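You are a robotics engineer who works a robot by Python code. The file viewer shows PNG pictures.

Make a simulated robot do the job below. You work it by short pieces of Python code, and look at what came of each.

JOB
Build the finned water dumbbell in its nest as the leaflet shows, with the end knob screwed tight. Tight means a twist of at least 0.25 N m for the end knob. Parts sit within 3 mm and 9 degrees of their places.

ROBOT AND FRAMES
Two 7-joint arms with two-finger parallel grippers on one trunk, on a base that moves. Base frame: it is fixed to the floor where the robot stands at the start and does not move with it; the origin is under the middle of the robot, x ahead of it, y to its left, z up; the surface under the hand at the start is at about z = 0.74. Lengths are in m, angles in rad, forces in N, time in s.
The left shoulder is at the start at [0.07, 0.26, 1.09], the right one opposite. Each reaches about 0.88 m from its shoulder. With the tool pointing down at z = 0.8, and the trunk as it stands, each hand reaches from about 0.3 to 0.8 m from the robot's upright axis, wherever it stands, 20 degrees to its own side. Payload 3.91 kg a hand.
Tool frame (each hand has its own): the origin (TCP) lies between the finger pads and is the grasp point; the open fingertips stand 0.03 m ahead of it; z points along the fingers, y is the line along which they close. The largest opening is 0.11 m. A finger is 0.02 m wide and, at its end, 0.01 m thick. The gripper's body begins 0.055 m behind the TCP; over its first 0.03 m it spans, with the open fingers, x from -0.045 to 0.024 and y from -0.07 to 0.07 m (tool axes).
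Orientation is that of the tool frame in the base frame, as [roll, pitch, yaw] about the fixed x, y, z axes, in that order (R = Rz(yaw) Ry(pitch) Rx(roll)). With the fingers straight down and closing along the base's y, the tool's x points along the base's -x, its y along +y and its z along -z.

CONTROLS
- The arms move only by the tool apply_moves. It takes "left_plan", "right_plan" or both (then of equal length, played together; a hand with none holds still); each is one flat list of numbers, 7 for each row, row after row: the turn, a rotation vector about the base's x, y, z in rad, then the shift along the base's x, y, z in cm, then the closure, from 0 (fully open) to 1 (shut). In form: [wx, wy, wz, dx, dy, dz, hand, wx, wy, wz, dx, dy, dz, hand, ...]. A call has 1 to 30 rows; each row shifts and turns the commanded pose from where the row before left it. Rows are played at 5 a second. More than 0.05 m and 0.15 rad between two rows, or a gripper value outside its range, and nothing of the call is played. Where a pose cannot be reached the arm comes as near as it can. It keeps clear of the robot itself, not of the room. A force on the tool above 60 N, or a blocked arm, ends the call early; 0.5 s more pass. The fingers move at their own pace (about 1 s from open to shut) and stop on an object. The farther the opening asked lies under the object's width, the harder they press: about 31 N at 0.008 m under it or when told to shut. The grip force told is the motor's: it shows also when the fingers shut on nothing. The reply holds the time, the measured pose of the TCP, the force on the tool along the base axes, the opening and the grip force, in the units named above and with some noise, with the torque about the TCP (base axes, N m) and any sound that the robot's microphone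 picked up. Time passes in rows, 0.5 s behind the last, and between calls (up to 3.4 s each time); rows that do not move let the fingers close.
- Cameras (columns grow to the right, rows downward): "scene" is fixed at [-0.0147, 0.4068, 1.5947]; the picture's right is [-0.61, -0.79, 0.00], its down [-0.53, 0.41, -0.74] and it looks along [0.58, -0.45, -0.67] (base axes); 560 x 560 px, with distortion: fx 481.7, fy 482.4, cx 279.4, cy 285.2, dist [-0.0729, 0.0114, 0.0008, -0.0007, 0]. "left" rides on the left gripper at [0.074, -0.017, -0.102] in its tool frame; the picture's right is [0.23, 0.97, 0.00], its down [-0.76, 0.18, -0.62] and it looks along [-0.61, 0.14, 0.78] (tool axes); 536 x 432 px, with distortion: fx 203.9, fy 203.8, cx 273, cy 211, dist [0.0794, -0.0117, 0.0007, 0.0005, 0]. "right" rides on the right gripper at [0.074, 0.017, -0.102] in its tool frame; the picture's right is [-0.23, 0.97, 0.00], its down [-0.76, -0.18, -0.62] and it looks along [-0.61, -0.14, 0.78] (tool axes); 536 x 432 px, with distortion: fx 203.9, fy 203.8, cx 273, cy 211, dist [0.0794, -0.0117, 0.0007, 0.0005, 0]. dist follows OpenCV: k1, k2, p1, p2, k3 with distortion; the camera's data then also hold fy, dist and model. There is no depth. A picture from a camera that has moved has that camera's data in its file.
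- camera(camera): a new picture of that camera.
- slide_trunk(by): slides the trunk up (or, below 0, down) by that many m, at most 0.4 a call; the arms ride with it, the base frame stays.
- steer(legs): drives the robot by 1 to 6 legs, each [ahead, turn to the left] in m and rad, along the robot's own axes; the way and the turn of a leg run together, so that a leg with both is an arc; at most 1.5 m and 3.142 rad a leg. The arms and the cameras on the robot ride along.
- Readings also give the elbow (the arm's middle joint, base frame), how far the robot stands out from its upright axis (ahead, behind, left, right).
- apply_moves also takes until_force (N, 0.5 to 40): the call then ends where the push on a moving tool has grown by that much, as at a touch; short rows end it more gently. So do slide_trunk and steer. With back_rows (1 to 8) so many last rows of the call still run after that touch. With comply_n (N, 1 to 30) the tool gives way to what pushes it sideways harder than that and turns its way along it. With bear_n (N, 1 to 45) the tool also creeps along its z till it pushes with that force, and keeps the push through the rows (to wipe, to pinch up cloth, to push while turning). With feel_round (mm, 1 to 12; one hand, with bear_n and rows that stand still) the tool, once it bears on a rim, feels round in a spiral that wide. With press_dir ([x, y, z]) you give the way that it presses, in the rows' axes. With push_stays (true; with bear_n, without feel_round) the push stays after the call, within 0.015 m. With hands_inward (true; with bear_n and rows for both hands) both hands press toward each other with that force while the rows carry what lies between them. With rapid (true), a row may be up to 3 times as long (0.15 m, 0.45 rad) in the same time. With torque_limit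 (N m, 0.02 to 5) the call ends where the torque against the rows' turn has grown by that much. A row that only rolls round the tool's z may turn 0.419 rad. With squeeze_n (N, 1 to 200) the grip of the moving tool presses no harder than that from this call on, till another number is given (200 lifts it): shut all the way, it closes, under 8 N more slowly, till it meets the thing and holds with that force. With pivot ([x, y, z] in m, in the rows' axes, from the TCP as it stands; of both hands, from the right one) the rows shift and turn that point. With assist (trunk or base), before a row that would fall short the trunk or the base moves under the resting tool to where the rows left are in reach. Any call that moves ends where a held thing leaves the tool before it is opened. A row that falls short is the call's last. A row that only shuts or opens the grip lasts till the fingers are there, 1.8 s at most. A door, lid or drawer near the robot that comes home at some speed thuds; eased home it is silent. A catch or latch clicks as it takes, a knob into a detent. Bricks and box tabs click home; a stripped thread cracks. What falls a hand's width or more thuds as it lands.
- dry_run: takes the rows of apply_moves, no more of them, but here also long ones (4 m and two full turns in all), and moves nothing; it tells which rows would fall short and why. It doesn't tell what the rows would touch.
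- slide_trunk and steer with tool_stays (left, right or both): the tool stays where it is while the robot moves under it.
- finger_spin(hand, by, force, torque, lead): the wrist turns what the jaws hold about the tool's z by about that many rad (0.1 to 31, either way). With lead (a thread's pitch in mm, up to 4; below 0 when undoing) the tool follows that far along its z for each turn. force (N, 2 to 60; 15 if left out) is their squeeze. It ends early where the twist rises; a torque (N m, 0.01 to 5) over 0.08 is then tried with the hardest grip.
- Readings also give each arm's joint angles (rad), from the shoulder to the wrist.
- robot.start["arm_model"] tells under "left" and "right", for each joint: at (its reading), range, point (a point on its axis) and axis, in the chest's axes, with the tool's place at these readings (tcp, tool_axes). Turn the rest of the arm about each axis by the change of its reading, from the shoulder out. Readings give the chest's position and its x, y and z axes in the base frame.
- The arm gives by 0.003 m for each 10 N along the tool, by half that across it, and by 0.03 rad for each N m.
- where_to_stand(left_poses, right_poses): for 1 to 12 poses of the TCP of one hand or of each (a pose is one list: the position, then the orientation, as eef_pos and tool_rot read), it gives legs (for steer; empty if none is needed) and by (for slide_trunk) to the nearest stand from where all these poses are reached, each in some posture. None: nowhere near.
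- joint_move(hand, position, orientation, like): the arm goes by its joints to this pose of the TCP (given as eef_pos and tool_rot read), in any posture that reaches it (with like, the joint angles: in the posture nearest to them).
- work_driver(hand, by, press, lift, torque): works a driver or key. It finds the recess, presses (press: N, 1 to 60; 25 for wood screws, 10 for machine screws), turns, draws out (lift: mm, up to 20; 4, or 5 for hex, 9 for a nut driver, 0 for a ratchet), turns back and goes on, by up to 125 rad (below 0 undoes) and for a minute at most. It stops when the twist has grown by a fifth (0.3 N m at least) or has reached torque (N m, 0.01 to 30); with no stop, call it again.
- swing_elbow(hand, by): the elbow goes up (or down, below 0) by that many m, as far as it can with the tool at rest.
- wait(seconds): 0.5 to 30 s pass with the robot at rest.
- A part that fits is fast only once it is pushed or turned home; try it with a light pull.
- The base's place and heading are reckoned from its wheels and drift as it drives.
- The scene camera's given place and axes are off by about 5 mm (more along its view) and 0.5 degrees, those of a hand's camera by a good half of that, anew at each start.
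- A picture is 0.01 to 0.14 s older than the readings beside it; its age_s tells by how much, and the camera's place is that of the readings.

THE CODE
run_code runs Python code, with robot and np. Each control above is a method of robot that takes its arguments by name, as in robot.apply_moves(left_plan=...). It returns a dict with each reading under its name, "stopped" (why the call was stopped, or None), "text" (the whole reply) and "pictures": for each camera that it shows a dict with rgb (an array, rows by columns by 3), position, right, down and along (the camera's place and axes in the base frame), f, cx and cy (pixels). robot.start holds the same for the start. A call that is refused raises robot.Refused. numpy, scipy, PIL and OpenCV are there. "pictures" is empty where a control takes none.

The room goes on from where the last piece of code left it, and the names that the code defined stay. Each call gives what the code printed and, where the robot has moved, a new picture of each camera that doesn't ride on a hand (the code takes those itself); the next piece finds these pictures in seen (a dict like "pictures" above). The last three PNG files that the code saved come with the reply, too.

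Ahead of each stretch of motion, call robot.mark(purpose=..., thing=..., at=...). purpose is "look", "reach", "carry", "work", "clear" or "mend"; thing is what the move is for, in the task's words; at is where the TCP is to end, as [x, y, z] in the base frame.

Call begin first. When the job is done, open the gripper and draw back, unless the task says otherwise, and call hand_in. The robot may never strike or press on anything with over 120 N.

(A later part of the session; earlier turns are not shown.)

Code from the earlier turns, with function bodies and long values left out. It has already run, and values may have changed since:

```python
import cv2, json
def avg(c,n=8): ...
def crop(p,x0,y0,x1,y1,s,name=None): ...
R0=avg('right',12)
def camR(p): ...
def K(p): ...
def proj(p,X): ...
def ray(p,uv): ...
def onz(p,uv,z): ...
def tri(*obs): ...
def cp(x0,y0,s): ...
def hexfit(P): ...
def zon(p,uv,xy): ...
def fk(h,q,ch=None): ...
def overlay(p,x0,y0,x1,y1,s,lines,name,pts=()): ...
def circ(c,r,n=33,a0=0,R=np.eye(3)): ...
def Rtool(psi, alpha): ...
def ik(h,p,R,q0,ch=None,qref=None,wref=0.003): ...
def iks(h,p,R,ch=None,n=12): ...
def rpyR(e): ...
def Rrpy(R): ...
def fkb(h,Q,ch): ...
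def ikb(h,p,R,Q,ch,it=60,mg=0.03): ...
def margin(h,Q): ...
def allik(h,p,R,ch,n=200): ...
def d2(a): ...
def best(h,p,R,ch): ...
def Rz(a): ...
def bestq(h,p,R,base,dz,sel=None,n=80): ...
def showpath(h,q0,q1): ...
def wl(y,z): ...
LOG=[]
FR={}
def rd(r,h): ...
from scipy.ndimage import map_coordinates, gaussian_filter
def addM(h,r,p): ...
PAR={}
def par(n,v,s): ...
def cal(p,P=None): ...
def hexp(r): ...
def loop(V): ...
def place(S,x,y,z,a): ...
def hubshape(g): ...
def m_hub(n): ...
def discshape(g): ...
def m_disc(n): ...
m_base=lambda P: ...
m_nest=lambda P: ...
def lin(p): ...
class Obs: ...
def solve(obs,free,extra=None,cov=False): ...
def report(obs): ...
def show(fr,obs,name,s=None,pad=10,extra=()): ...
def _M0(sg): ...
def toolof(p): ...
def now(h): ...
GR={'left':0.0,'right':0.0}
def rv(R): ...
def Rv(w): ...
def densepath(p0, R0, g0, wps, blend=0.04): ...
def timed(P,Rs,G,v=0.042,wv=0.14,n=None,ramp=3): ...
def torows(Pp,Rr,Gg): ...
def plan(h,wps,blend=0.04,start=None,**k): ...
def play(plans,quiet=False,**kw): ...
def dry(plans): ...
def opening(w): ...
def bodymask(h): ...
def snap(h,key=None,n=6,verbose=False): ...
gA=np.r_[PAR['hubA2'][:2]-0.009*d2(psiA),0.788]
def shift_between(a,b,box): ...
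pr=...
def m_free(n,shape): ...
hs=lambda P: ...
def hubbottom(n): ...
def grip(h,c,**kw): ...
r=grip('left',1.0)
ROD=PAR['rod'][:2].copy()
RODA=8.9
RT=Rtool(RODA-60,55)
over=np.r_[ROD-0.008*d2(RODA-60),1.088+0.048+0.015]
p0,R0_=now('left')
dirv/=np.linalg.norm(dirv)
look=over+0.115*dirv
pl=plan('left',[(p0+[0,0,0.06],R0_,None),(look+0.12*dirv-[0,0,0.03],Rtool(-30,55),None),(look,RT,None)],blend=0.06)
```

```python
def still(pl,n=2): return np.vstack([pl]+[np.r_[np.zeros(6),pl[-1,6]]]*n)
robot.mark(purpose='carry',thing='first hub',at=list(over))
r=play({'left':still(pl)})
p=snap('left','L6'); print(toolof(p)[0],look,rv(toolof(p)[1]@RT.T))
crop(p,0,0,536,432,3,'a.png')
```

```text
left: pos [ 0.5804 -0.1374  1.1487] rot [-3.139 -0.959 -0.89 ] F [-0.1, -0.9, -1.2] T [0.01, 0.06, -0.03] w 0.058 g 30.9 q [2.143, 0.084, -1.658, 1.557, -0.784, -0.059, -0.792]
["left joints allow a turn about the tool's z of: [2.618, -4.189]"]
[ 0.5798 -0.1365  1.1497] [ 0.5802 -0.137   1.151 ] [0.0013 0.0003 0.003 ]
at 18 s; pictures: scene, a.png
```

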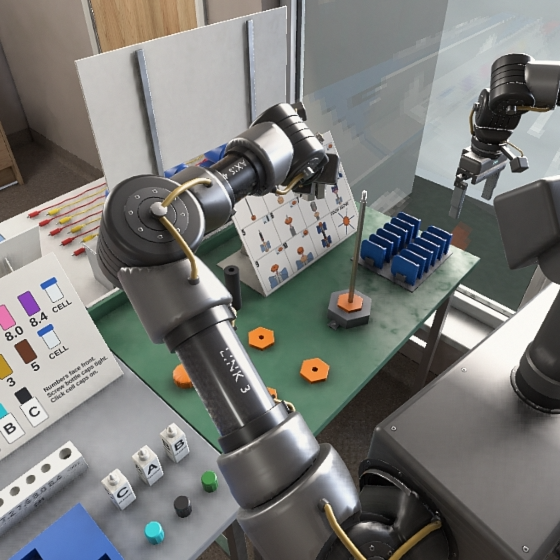

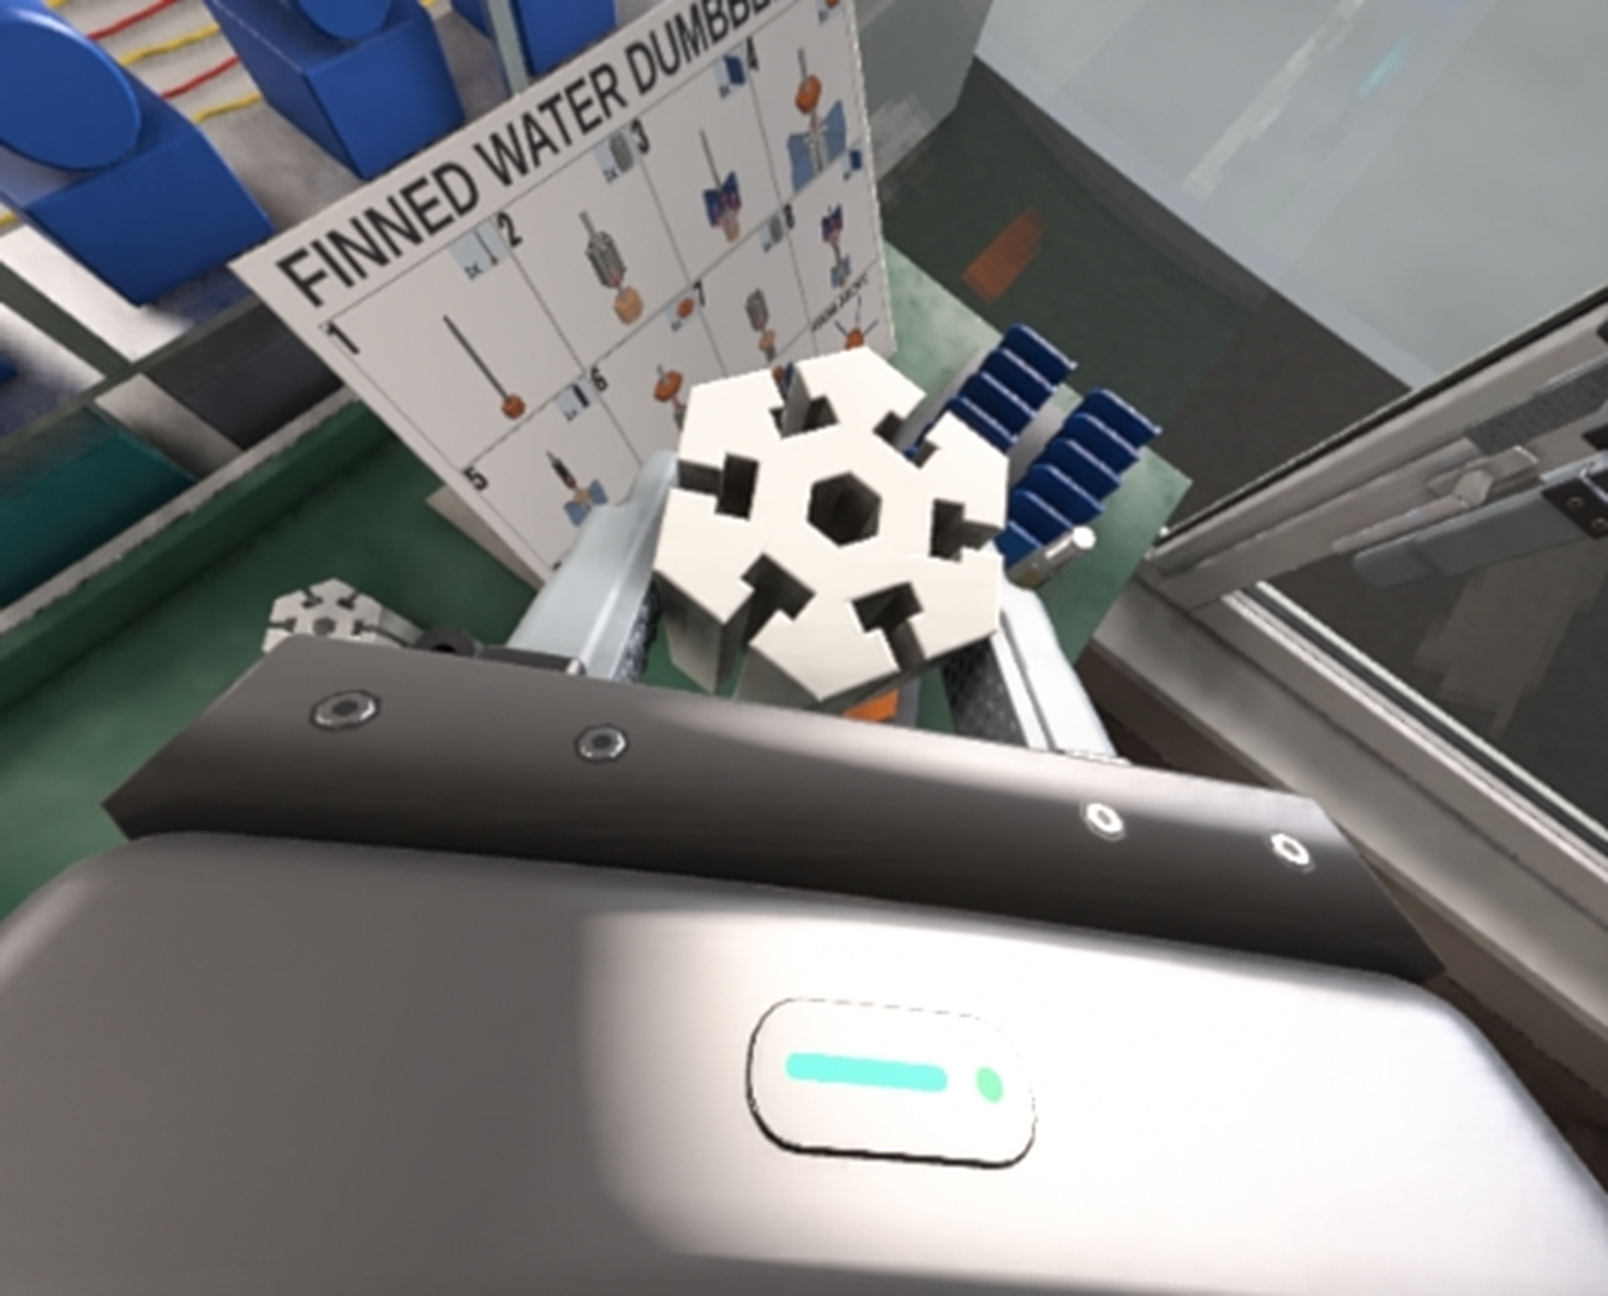

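```python
def fit_inhand(fr,shape,init,excl=None,use=None,sig=(.02,.02,.02,.2,.03,.03),rad=6):
    par('tmp',init,np.array(sig)); o=Obs(fr,m_free('tmp',shape),excl=excl,use=use); o.coarse(rad)
    for i in range(3): solve([o],['tmp']); o.assoc(1.5 if i<2 else 1.0)
    solve([o],['tmp'])
    x=PAR['tmp'].copy(); pt,Rt=toolof(FR[fr]); Ro=Rv(np.r_[x[4:6],0])@Rz(x[3])
    print(fr,'obj',x,'rms',np.sqrt(np.mean(o.res(PAR)**2)).round(2),len(o.I),'in tool',Rt.T@(x[:3]-pt))
    return Rt.T@(x[:3]-pt),Rt.T@Ro,o
pt,Rt=toolof(FR['L5']); h5=fit_inhand('L5',hs,[0.7056,0.1673,0.808,0.34,0,0])
pt,Rt=toolof(FR['L6']); h6=fit_inhand('L6',hs,[*(pt+Rt@h5[0]),np.radians(RODA-60),0,0])
print(rv(h6[1]@h5[1].T))
crop(FR['L6'],325,160,385,215,22,'a.png')
FR['S3']=S3=avg('scene',10); S3['cam']='scene'
crop(S3,345,180,380,225,28,'b.png')
print(proj(cal(FR['L6']),[[*ROD,1.085],[*ROD,1.062]]),proj(cal(S3),[[*ROD,1.085],[*ROD,1.062]]))
```

```text
L5 obj [ 0.7045  0.1659  0.8094  0.3361  0.0025 -0.0006] rms 0.18 784 in tool [ 0.022   0.001  -0.0064]
L6 obj [ 0.5839 -0.1429  1.1715 -0.8893 -0.004  -0.0014] rms 0.19 777 in tool [ 0.0222  0.0009 -0.0063]
[-0.0007 -0.0033 -0.0003]
[[360.5387 175.7471]
 [348.5976 184.2511]] [[364.3794 189.4958]
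 [363.111  199.3243]]
at 18 s; pictures: a.png, b.png
```

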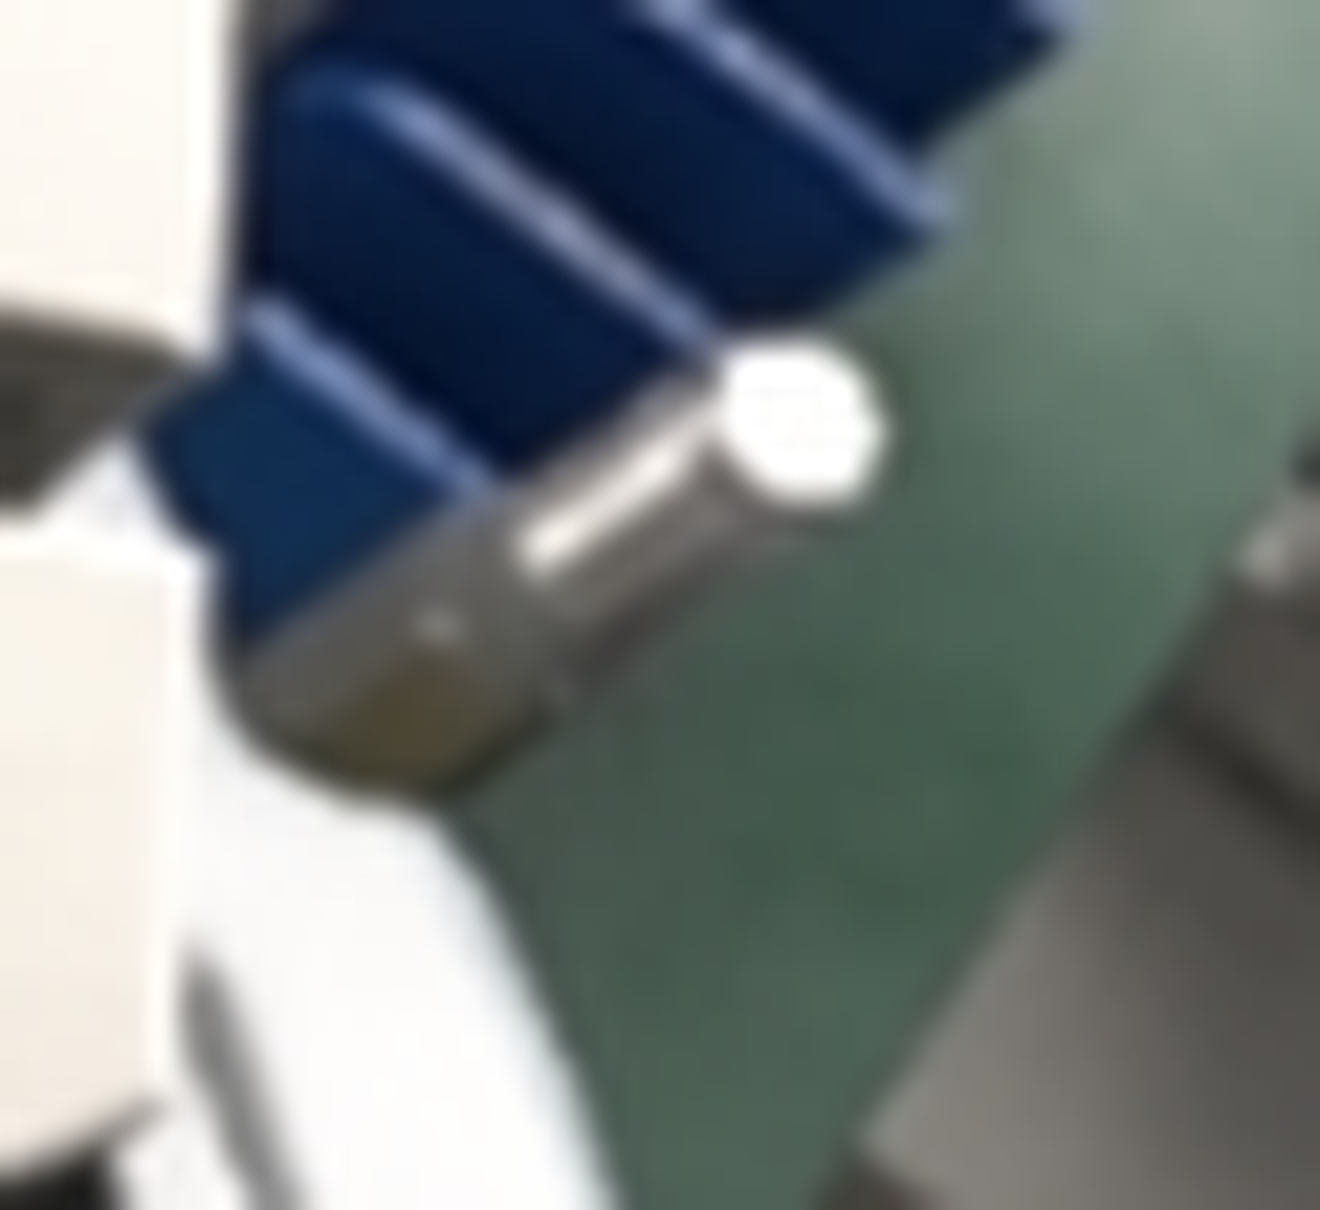

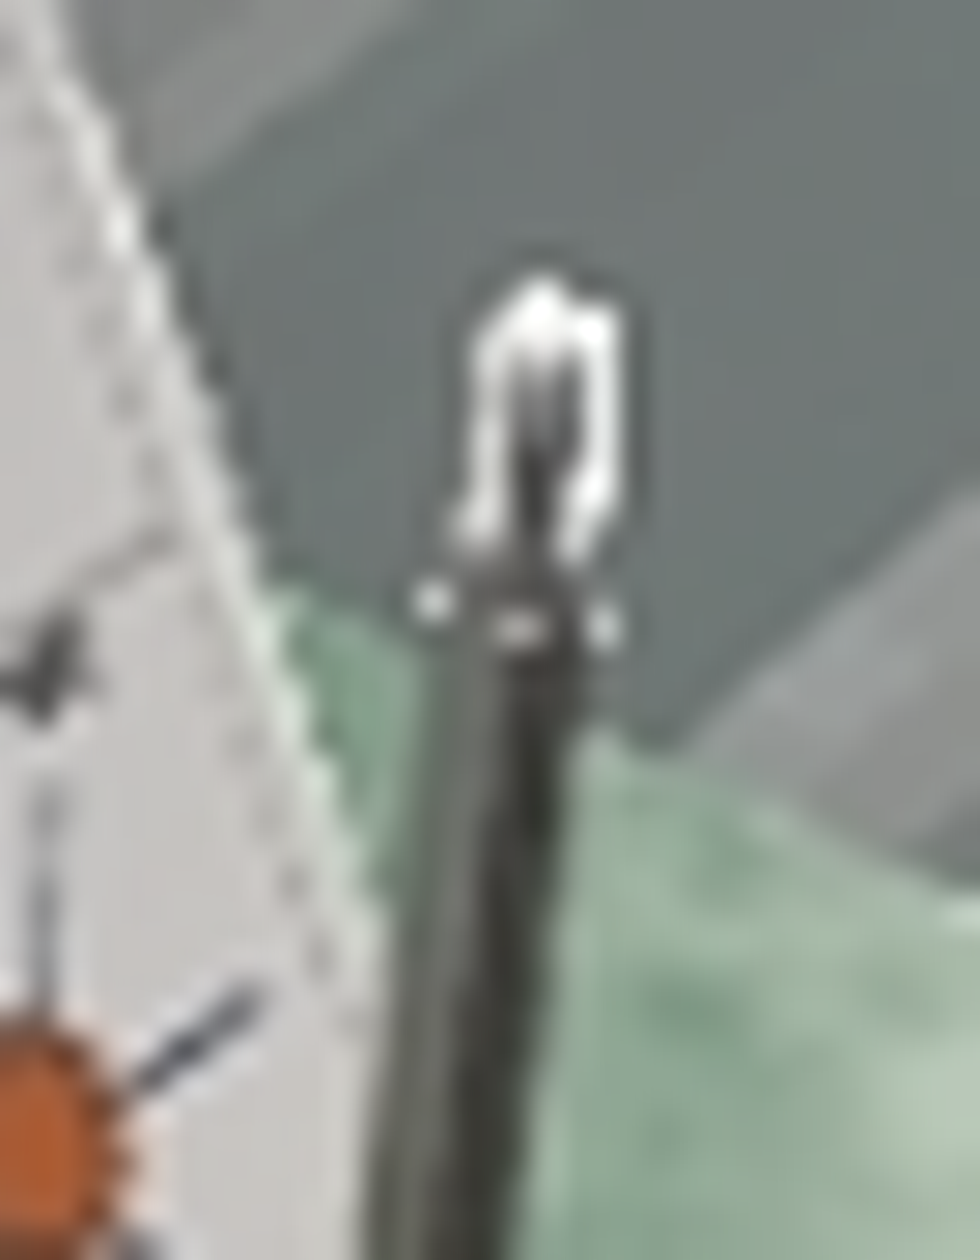

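```python
print(tri((cal(FR['L6']),(360.9,178.6)),(cal(S3),(364.07,190.9))))
print(zon(cal(S3),(364.07,190.9),ROD), zon(cal(S3),(363.0,201.0),ROD))
for z in (1.080,1.082,1.084): print(onz(cal(FR['L6']),(360.9,178.6),z))
# rod silhouette centre lines in scene and right pictures
def rodlines(p,zs,hw=7):
    pc=cal(p); im=lin(p); out=[]
    for z in zs:
        a,b=proj(pc,[[*ROD,z],[*ROD,z+0.001]]); d=(b-a)/np.linalg.norm(b-a); n=np.array([-d[1],d[0]])
        sc_=np.linalg.norm(np.array([*ROD,z])-pc['position']); w=0.0063*pc['f']/((np.array([*ROD,z])-pc['position'])@pc['along'])
        o=np.arange(-w-4,w+4,0.1); V=0
        for s in np.linspace(-2,2,9):
            G=a+s*d+o[:,None]*n; V=V+np.stack([map_coordinates(im[...,c],[G[:,1],G[:,0]],order=3) for c in range(3)],-1)
        g=np.linalg.norm(V[10:]-V[:-10],axis=1); oo=o[5:-5]
        e1=oo[np.argmax(g*(oo<-0.45*w))]; e2=oo[np.argmax(g*(oo>0.45*w))]
        r1,r2=ray(pc,[a+e1*n,a+e2*n]); az=[np.arctan2(r[1],r[0]) for r in (r1,r2)]; D=np.linalg.norm(ROD-pc['position'][:2]); az0=np.arctan2(*(ROD-pc['position'][:2])[::-1])
        out.append((z,(np.mean(az)-az0)*D*1000,abs(az[0]-az[1])*D*1000))
    return np.array(out)
print(rodlines(S3,np.arange(0.80,1.06,0.02)).round(2))
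print(rodlines(R0,np.arange(0.80,0.97,0.02)).round(2))
```

```text
(array([ 0.5414, -0.248 ,  1.0842]), [0.0007, 0.0007])
[ 0.5438 -0.2502  1.0817] [ 0.5435 -0.2505  1.058 ]
[[ 0.5407 -0.2525  1.08  ]]
[[ 0.5409 -0.2508  1.082 ]]
[[ 0.5412 -0.2491  1.084 ]]
[[ 0.8  -0.51 12.12]
 [ 0.82 -0.31 11.75]
 [ 0.84  0.23 11.61]
 [ 0.86  0.42 11.24]
 [ 0.88 -0.98 13.6 ]
 [ 0.9   3.59 18.38]
 [ 0.92  0.41 11.28]
 [ 0.94 -1.26 13.76]
 [ 0.96  0.12 11.44]
 [ 0.98 -0.01 11.72]
 [ 1.   -0.14 11.57]
 [ 1.02 -0.26 11.84]
 [ 1.04  2.8  16.82]]
[[ 0.8   0.15 13.95]
 [ 0.82  0.15 13.73]
 [ 0.84  1.87 10.32]
 [ 0.86  1.83 10.18]
 [ 0.88  1.75 10.33]
 [ 0.9  -0.03 13.86]
 [ 0.92  2.31  9.11]
 [ 0.94  0.81  6.6 ]
 [ 0.96  0.92  6.78]]
at 18 s; pictures: none, as the robot has not moved
```

```python
def pose_for(inh,ptop,yaw):
    Rt=Rz(np.radians(yaw))@inh[1].T; return np.array(ptop)-Rt@inh[0],Rt
inh=((h5[0]+h6[0])/2,Rv(rv(h6[1]@h5[1].T)/2)@h5[1])
STUD=np.array([0.5412,-0.2504,1.082])
pg,Rg=pose_for(inh,STUD+[0,0,0.07+0.007],RODA-60)
p0,R0_=now('left')
pl=plan('left',[(np.r_[pg[:2],p0[2]-0.003],Rg,None),(pg,Rg,None)],blend=0.02,v=0.025)
print(len(pl),pg)
robot.mark(purpose='carry',thing='first hub',at=list(pg))
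r=play({'left':still(pl,3)})
p=snap('left','L7'); print(toolof(p)[0],pg,rv(toolof(p)[1]@Rg.T))
crop(p,0,0,536,432,2,'a.png')
FR['S4']=S4=avg('scene',10); S4['cam']='scene'
pt,Rt=toolof(p); c=pt+Rt@inh[0]
overlay(cal(S4),330,140,400,225,14,[(circ(c-[0,0,0.07],0.0335,7,np.radians(RODA)),(255,0,0)),(circ(c,0.0335,7,np.radians(RODA)),(255,0,0))],'b.png')
```

```text
8 [ 0.5372 -0.2438  1.1373]
left: pos [ 0.5387 -0.2429  1.1372] rot [-3.14  -0.956 -0.898] F [-0.1, -1.0, -0.4] T [0.02, 0.0, 0.02] w 0.058 g 30.7 q [2.155, -0.185, -1.628, 1.393, -0.819, -0.105, -0.702]
["left joints allow a turn about the tool's z of: [1.92, -4.189]"]
[ 0.5382 -0.2437  1.1364] [ 0.5372 -0.2438  1.1373] [-0.0024 -0.0009 -0.0042]
at 20 s; pictures: scene, a.png, b.png
```

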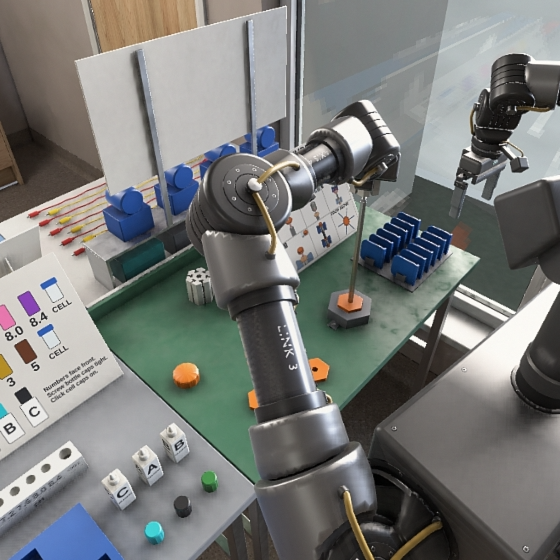

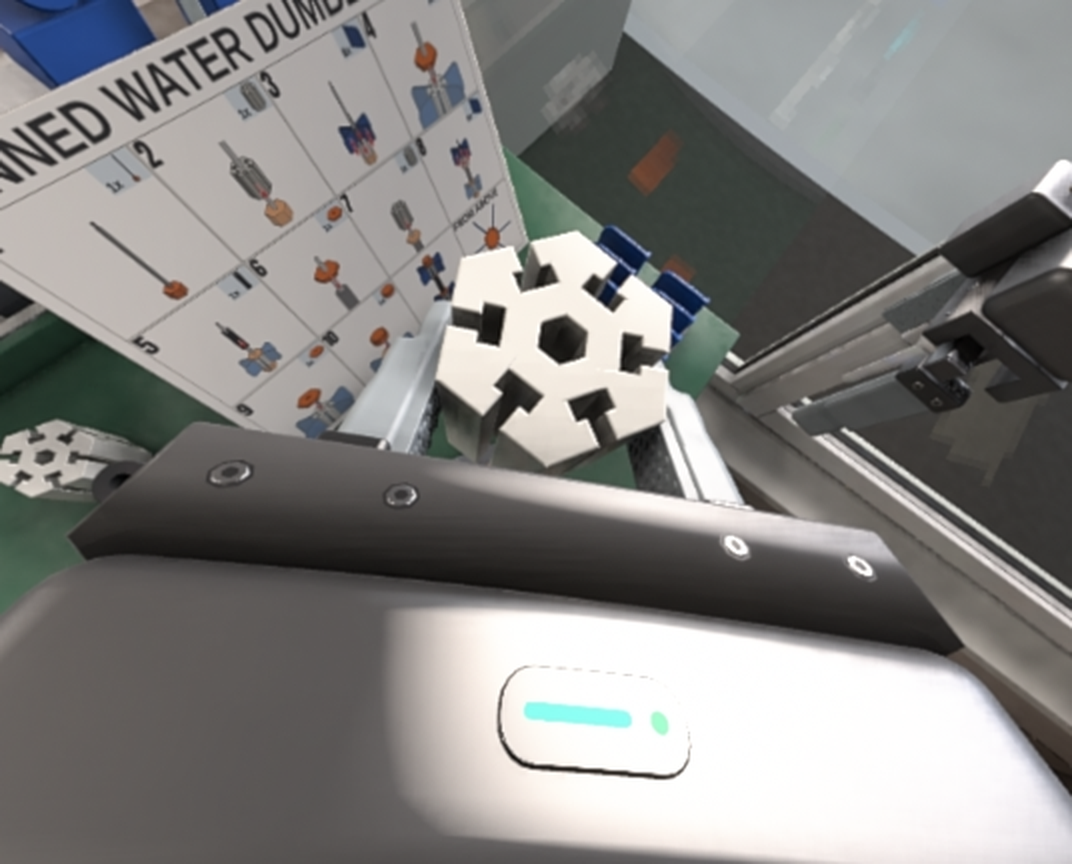

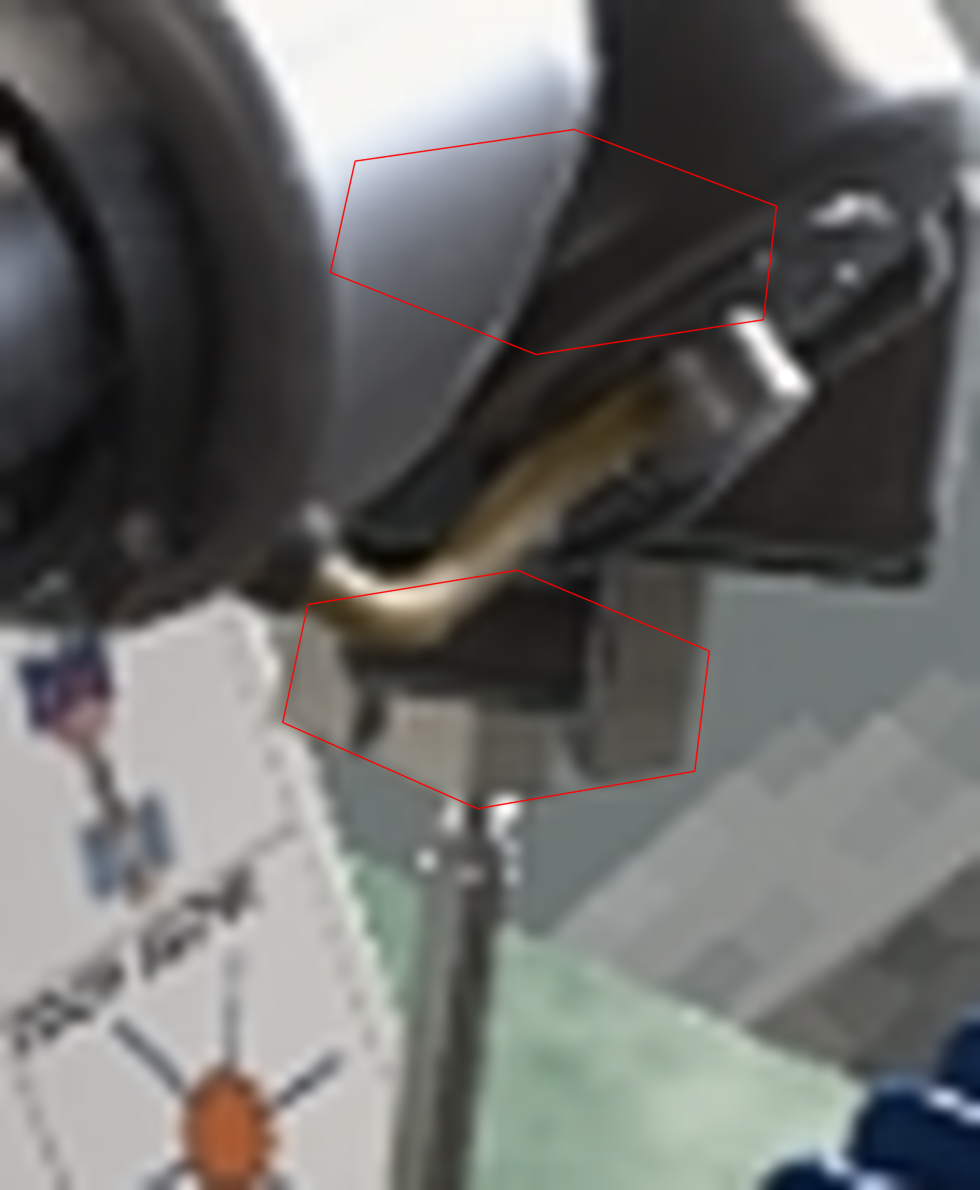

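```python
def descent(h,corr,rot,depth,step):
    n=int(np.ceil(depth/step)); rows=np.zeros((n,7)); rows[:,5]=-depth/n*100; rows[:,6]=GR[h]
    rows[:2,:3]+=np.array(rot)/2; rows[:2,3:5]+=np.array(corr[:2])*50
    return rows
p0,R0_=now('left')
pl=descent('left',pg-p0+[-0.0002,-0.0002,0],rv(Rg@R0_.T),0.04,0.002)
robot.mark(purpose='carry',thing='first hub',at=[pg[0],pg[1],0.823])
r=play({'left':pl},until_force=3)
def hubstate(h='left',key=None,L=0.07):
    p=snap(h,key); pt,Rt=toolof(p); c=pt+Rt@inh[0]; Ro=Rt@inh[1]
    print('top',c,'bottom',c-L*Ro[:,2],'axis',Ro[:,2],'yaw',np.degrees(np.arctan2(Ro[1,0],Ro[0,0])).round(2)); return p
p=hubstate(key='L8')
```

```text
left: pos [ 0.538  -0.2441  1.0962] rot [-3.14  -0.957 -0.889] F [0.5, -0.3, -1.9] T [-0.02, -0.02, -0.01] w 0.058 g 30.9 q [2.108, -0.192, -1.681, 1.452, -0.778, -0.187, -0.672]
["left joints allow a turn about the tool's z of: [1.745, -4.189]"]
top [ 0.5407 -0.2499  1.1185] bottom [ 0.5408 -0.2502  1.0485] axis [-0.002   0.0043  1.    ] yaw -50.85
at 25 s; pictures: scene
```

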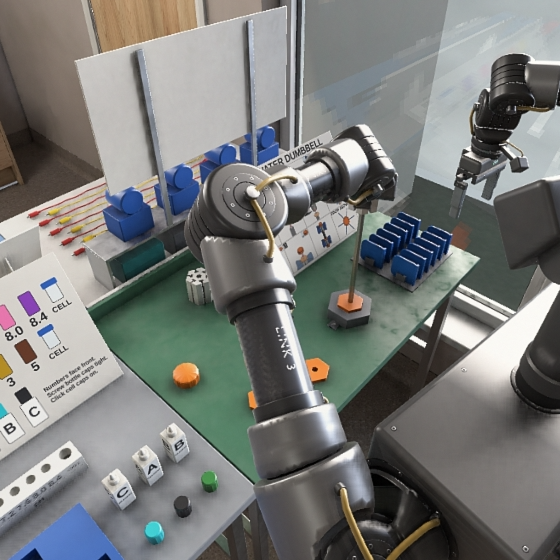

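```python
pl=descent('left',[0.0004,0,0],[0.002,0.001,0],0.18,0.009)
r=play({'left':still(pl)},until_force=5)
p=hubstate(key='L9')
crop(p,0,0,536,432,3,'a.png')
```

```text
left: pos [ 0.5382 -0.2452  0.918 ] rot [-3.138 -0.957 -0.89 ] F [0.8, -0.1, -0.9] T [0.0, -0.06, -0.02] w 0.058 g 30.6 q [1.803, -0.229, -1.902, 1.525, -0.56, -0.49, -0.784]
["left joints allow a turn about the tool's z of: [1.222, -3.665]"]
top [ 0.5416 -0.2502  0.9396] bottom [ 0.5417 -0.2503  0.8696] axis [-0.0021  0.0018  1.    ] yaw -50.89
at 33 s; pictures: scene, a.png
```

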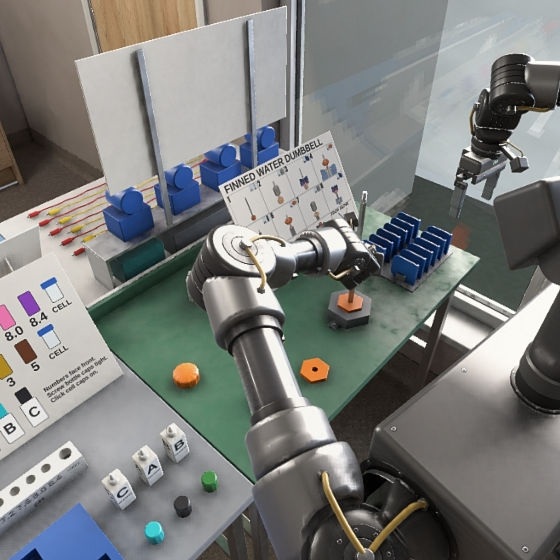

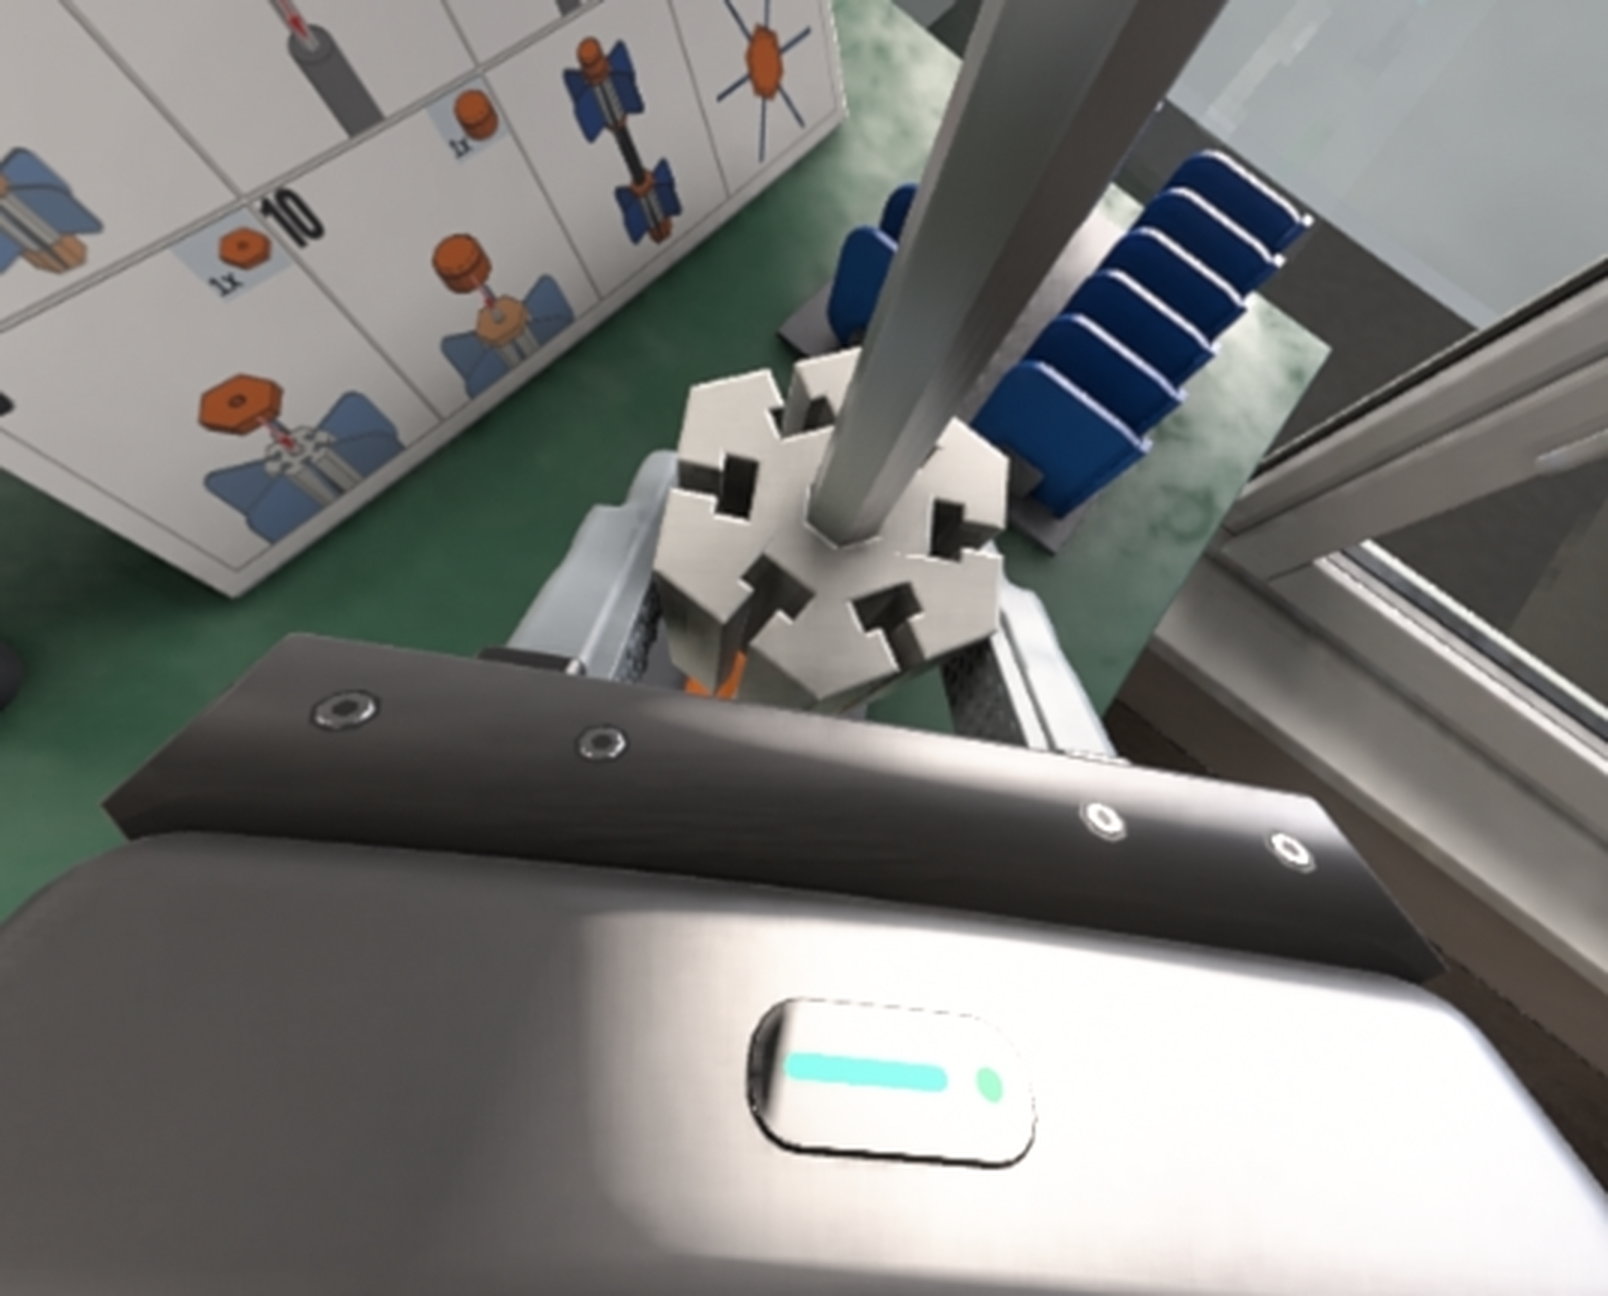

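```python
pl=np.vstack([descent('left',[0.0004,0,0],[0,0,0],0.088,0.009),descent('left',[0,0,0],[0,0,0],0.012,0.0015)])
r=play({'left':pl},until_force=4)
p=hubstate(key='L10')
crop(p,0,0,536,432,3,'a.png')
```

```text
left: pos [ 0.5384 -0.2447  0.8253] rot [-3.137 -0.953 -0.889] F [-1.1, 0.0, 0.6] T [0.0, -0.08, -0.01] w 0.058 g 31.6 q [1.593, -0.244, -2.0, 1.442, -0.408, -0.578, -0.962]
STOPPED stopped in row 16 (left hand): the force on the tool changed by as much as was asked; the commanded pose now lies on the row's line, as far along as the tool got
["left joints allow a turn about the tool's z of: [2.269, -3.142]", "stopped in row 16 (left hand): the force on the tool changed by as much as was asked; the commanded pose now lies on the row's line, as far along as the tool got"]
top [ 0.5412 -0.2506  0.8459] bottom [ 0.5413 -0.2506  0.7759] axis [-0.0013  0.0003  1.    ] yaw -50.82
at 38 s; pictures: scene, a.png
```

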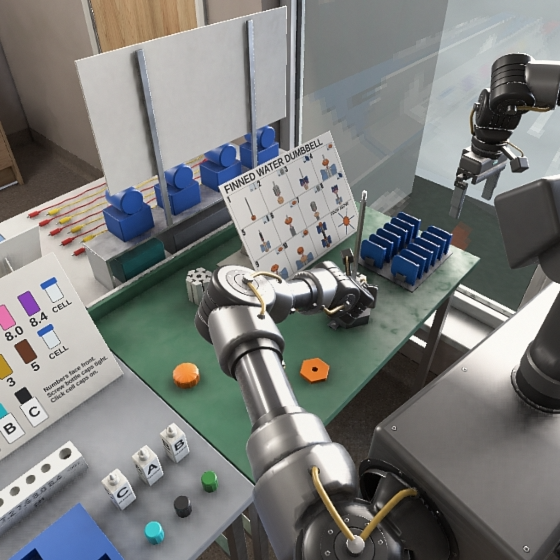

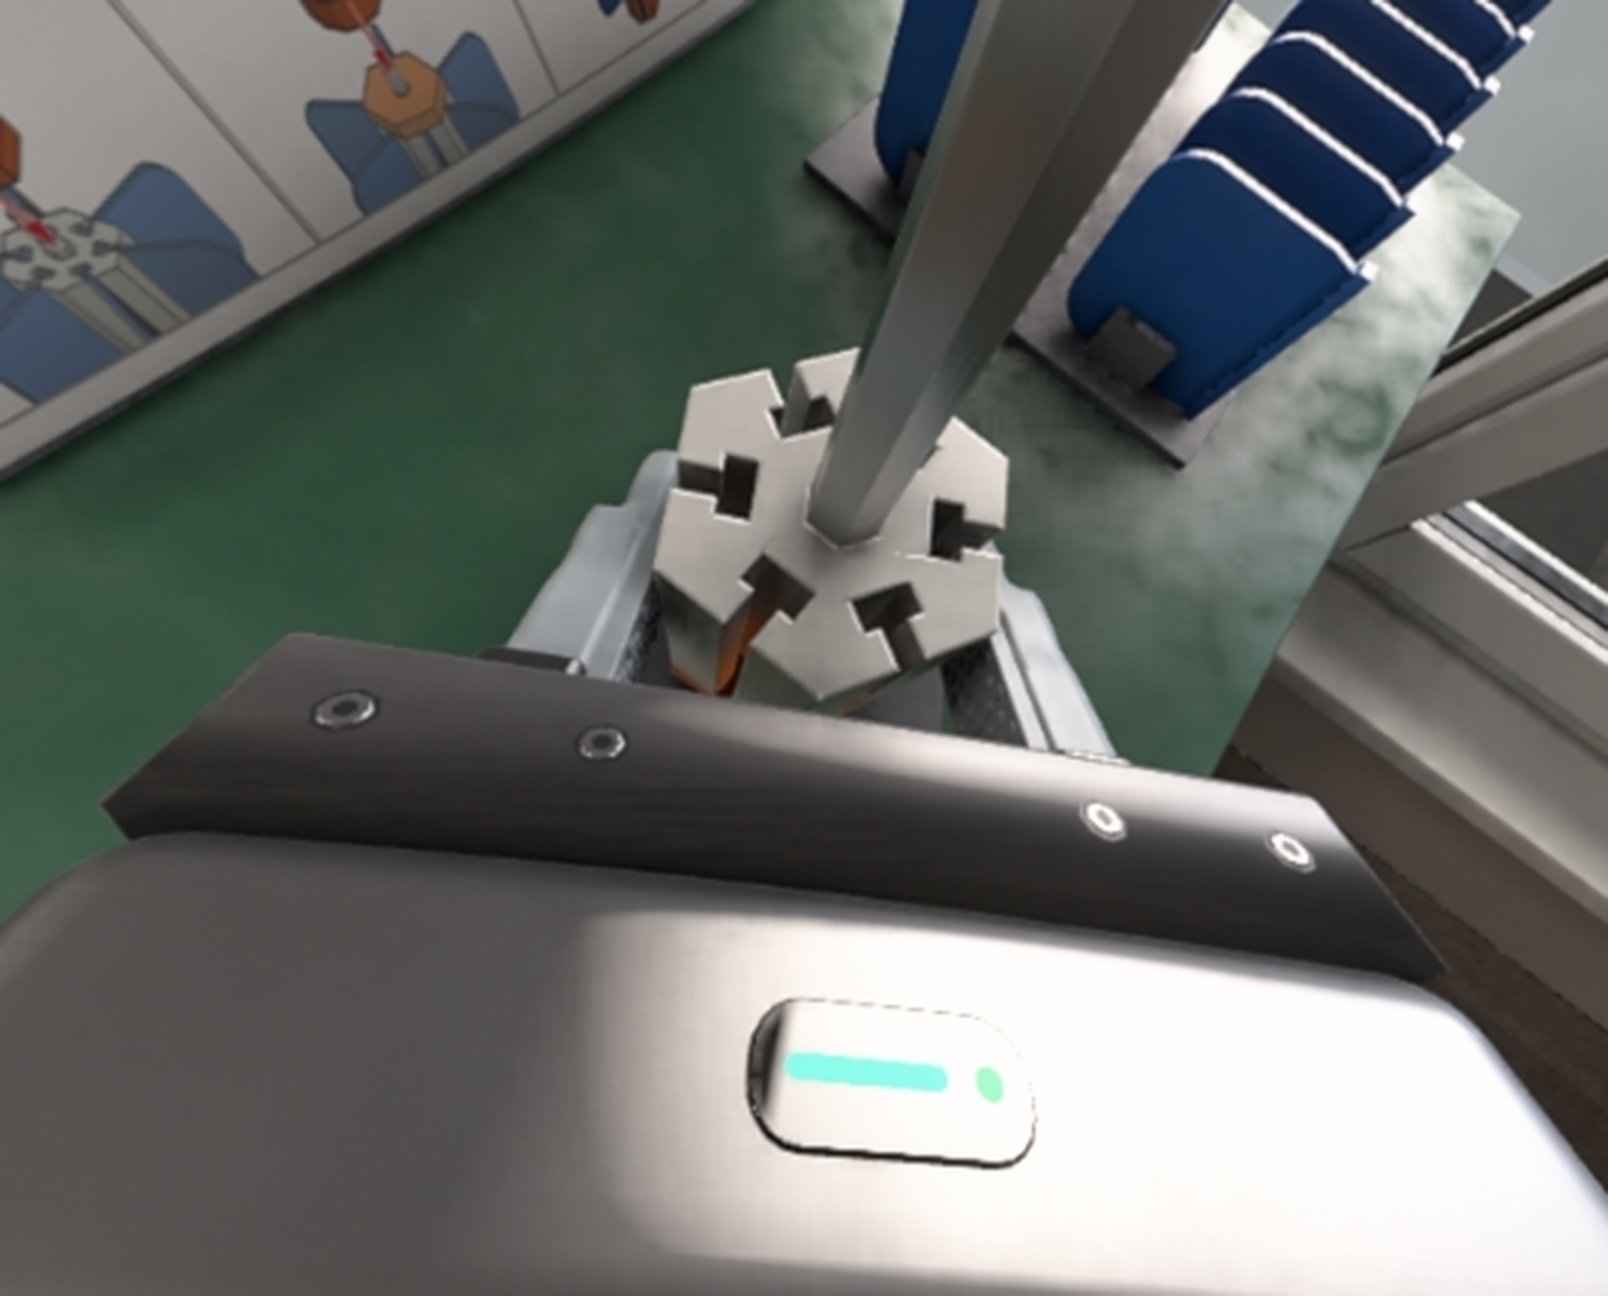

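```python
psiD=np.degrees(PAR['dA'][2])-60; RD=Rtool(psiD,55)
gD=np.r_[PAR['dA'][:2]-0.017*d2(psiD),0.7665]
preD=gD-0.09*RD[:,2]+[0,0,0.01]
p0,R0_=now('left')
robot.mark(purpose='clear',thing='first hub',at=list(preD))
r=grip('left',opening(0.082),quiet=True)
pl=plan('left',[(p0-0.085*R0_[:,2],R0_,None),(preD,RD,None)],blend=0.04)
print(len(pl),preD,dry({'left':pl}))
r=play({'left':still(pl)})
p=snap('left','L11'); crop(p,0,0,536,432,2,'a.png')
FR['S5']=S5=avg('scene',10); S5['cam']='scene'; crop(S5,320,190,470,340,9,'b.png')
FR['R1']=snap('right'); crop(FR['R1'],340,90,536,260,7,'c.png')
```

```text
["left joints allow a turn about the tool's z of: [2.269, -3.142]"]
10 [0.5293 0.0248 0.8281] every row is in reach
left: pos [0.5285 0.0226 0.829 ] rot [ 3.138 -0.957 -0.585] F [-0.2, 0.5, -0.6] T [0.0, -0.01, 0.02] w 0.0819 g 0.1 q [1.642, 0.356, -2.084, 2.121, -0.412, -0.974, -0.885]
["left joints allow a turn about the tool's z of: [2.269, -4.189]"]
at 41 s; pictures: scene, a.png, b.png, c.png
```

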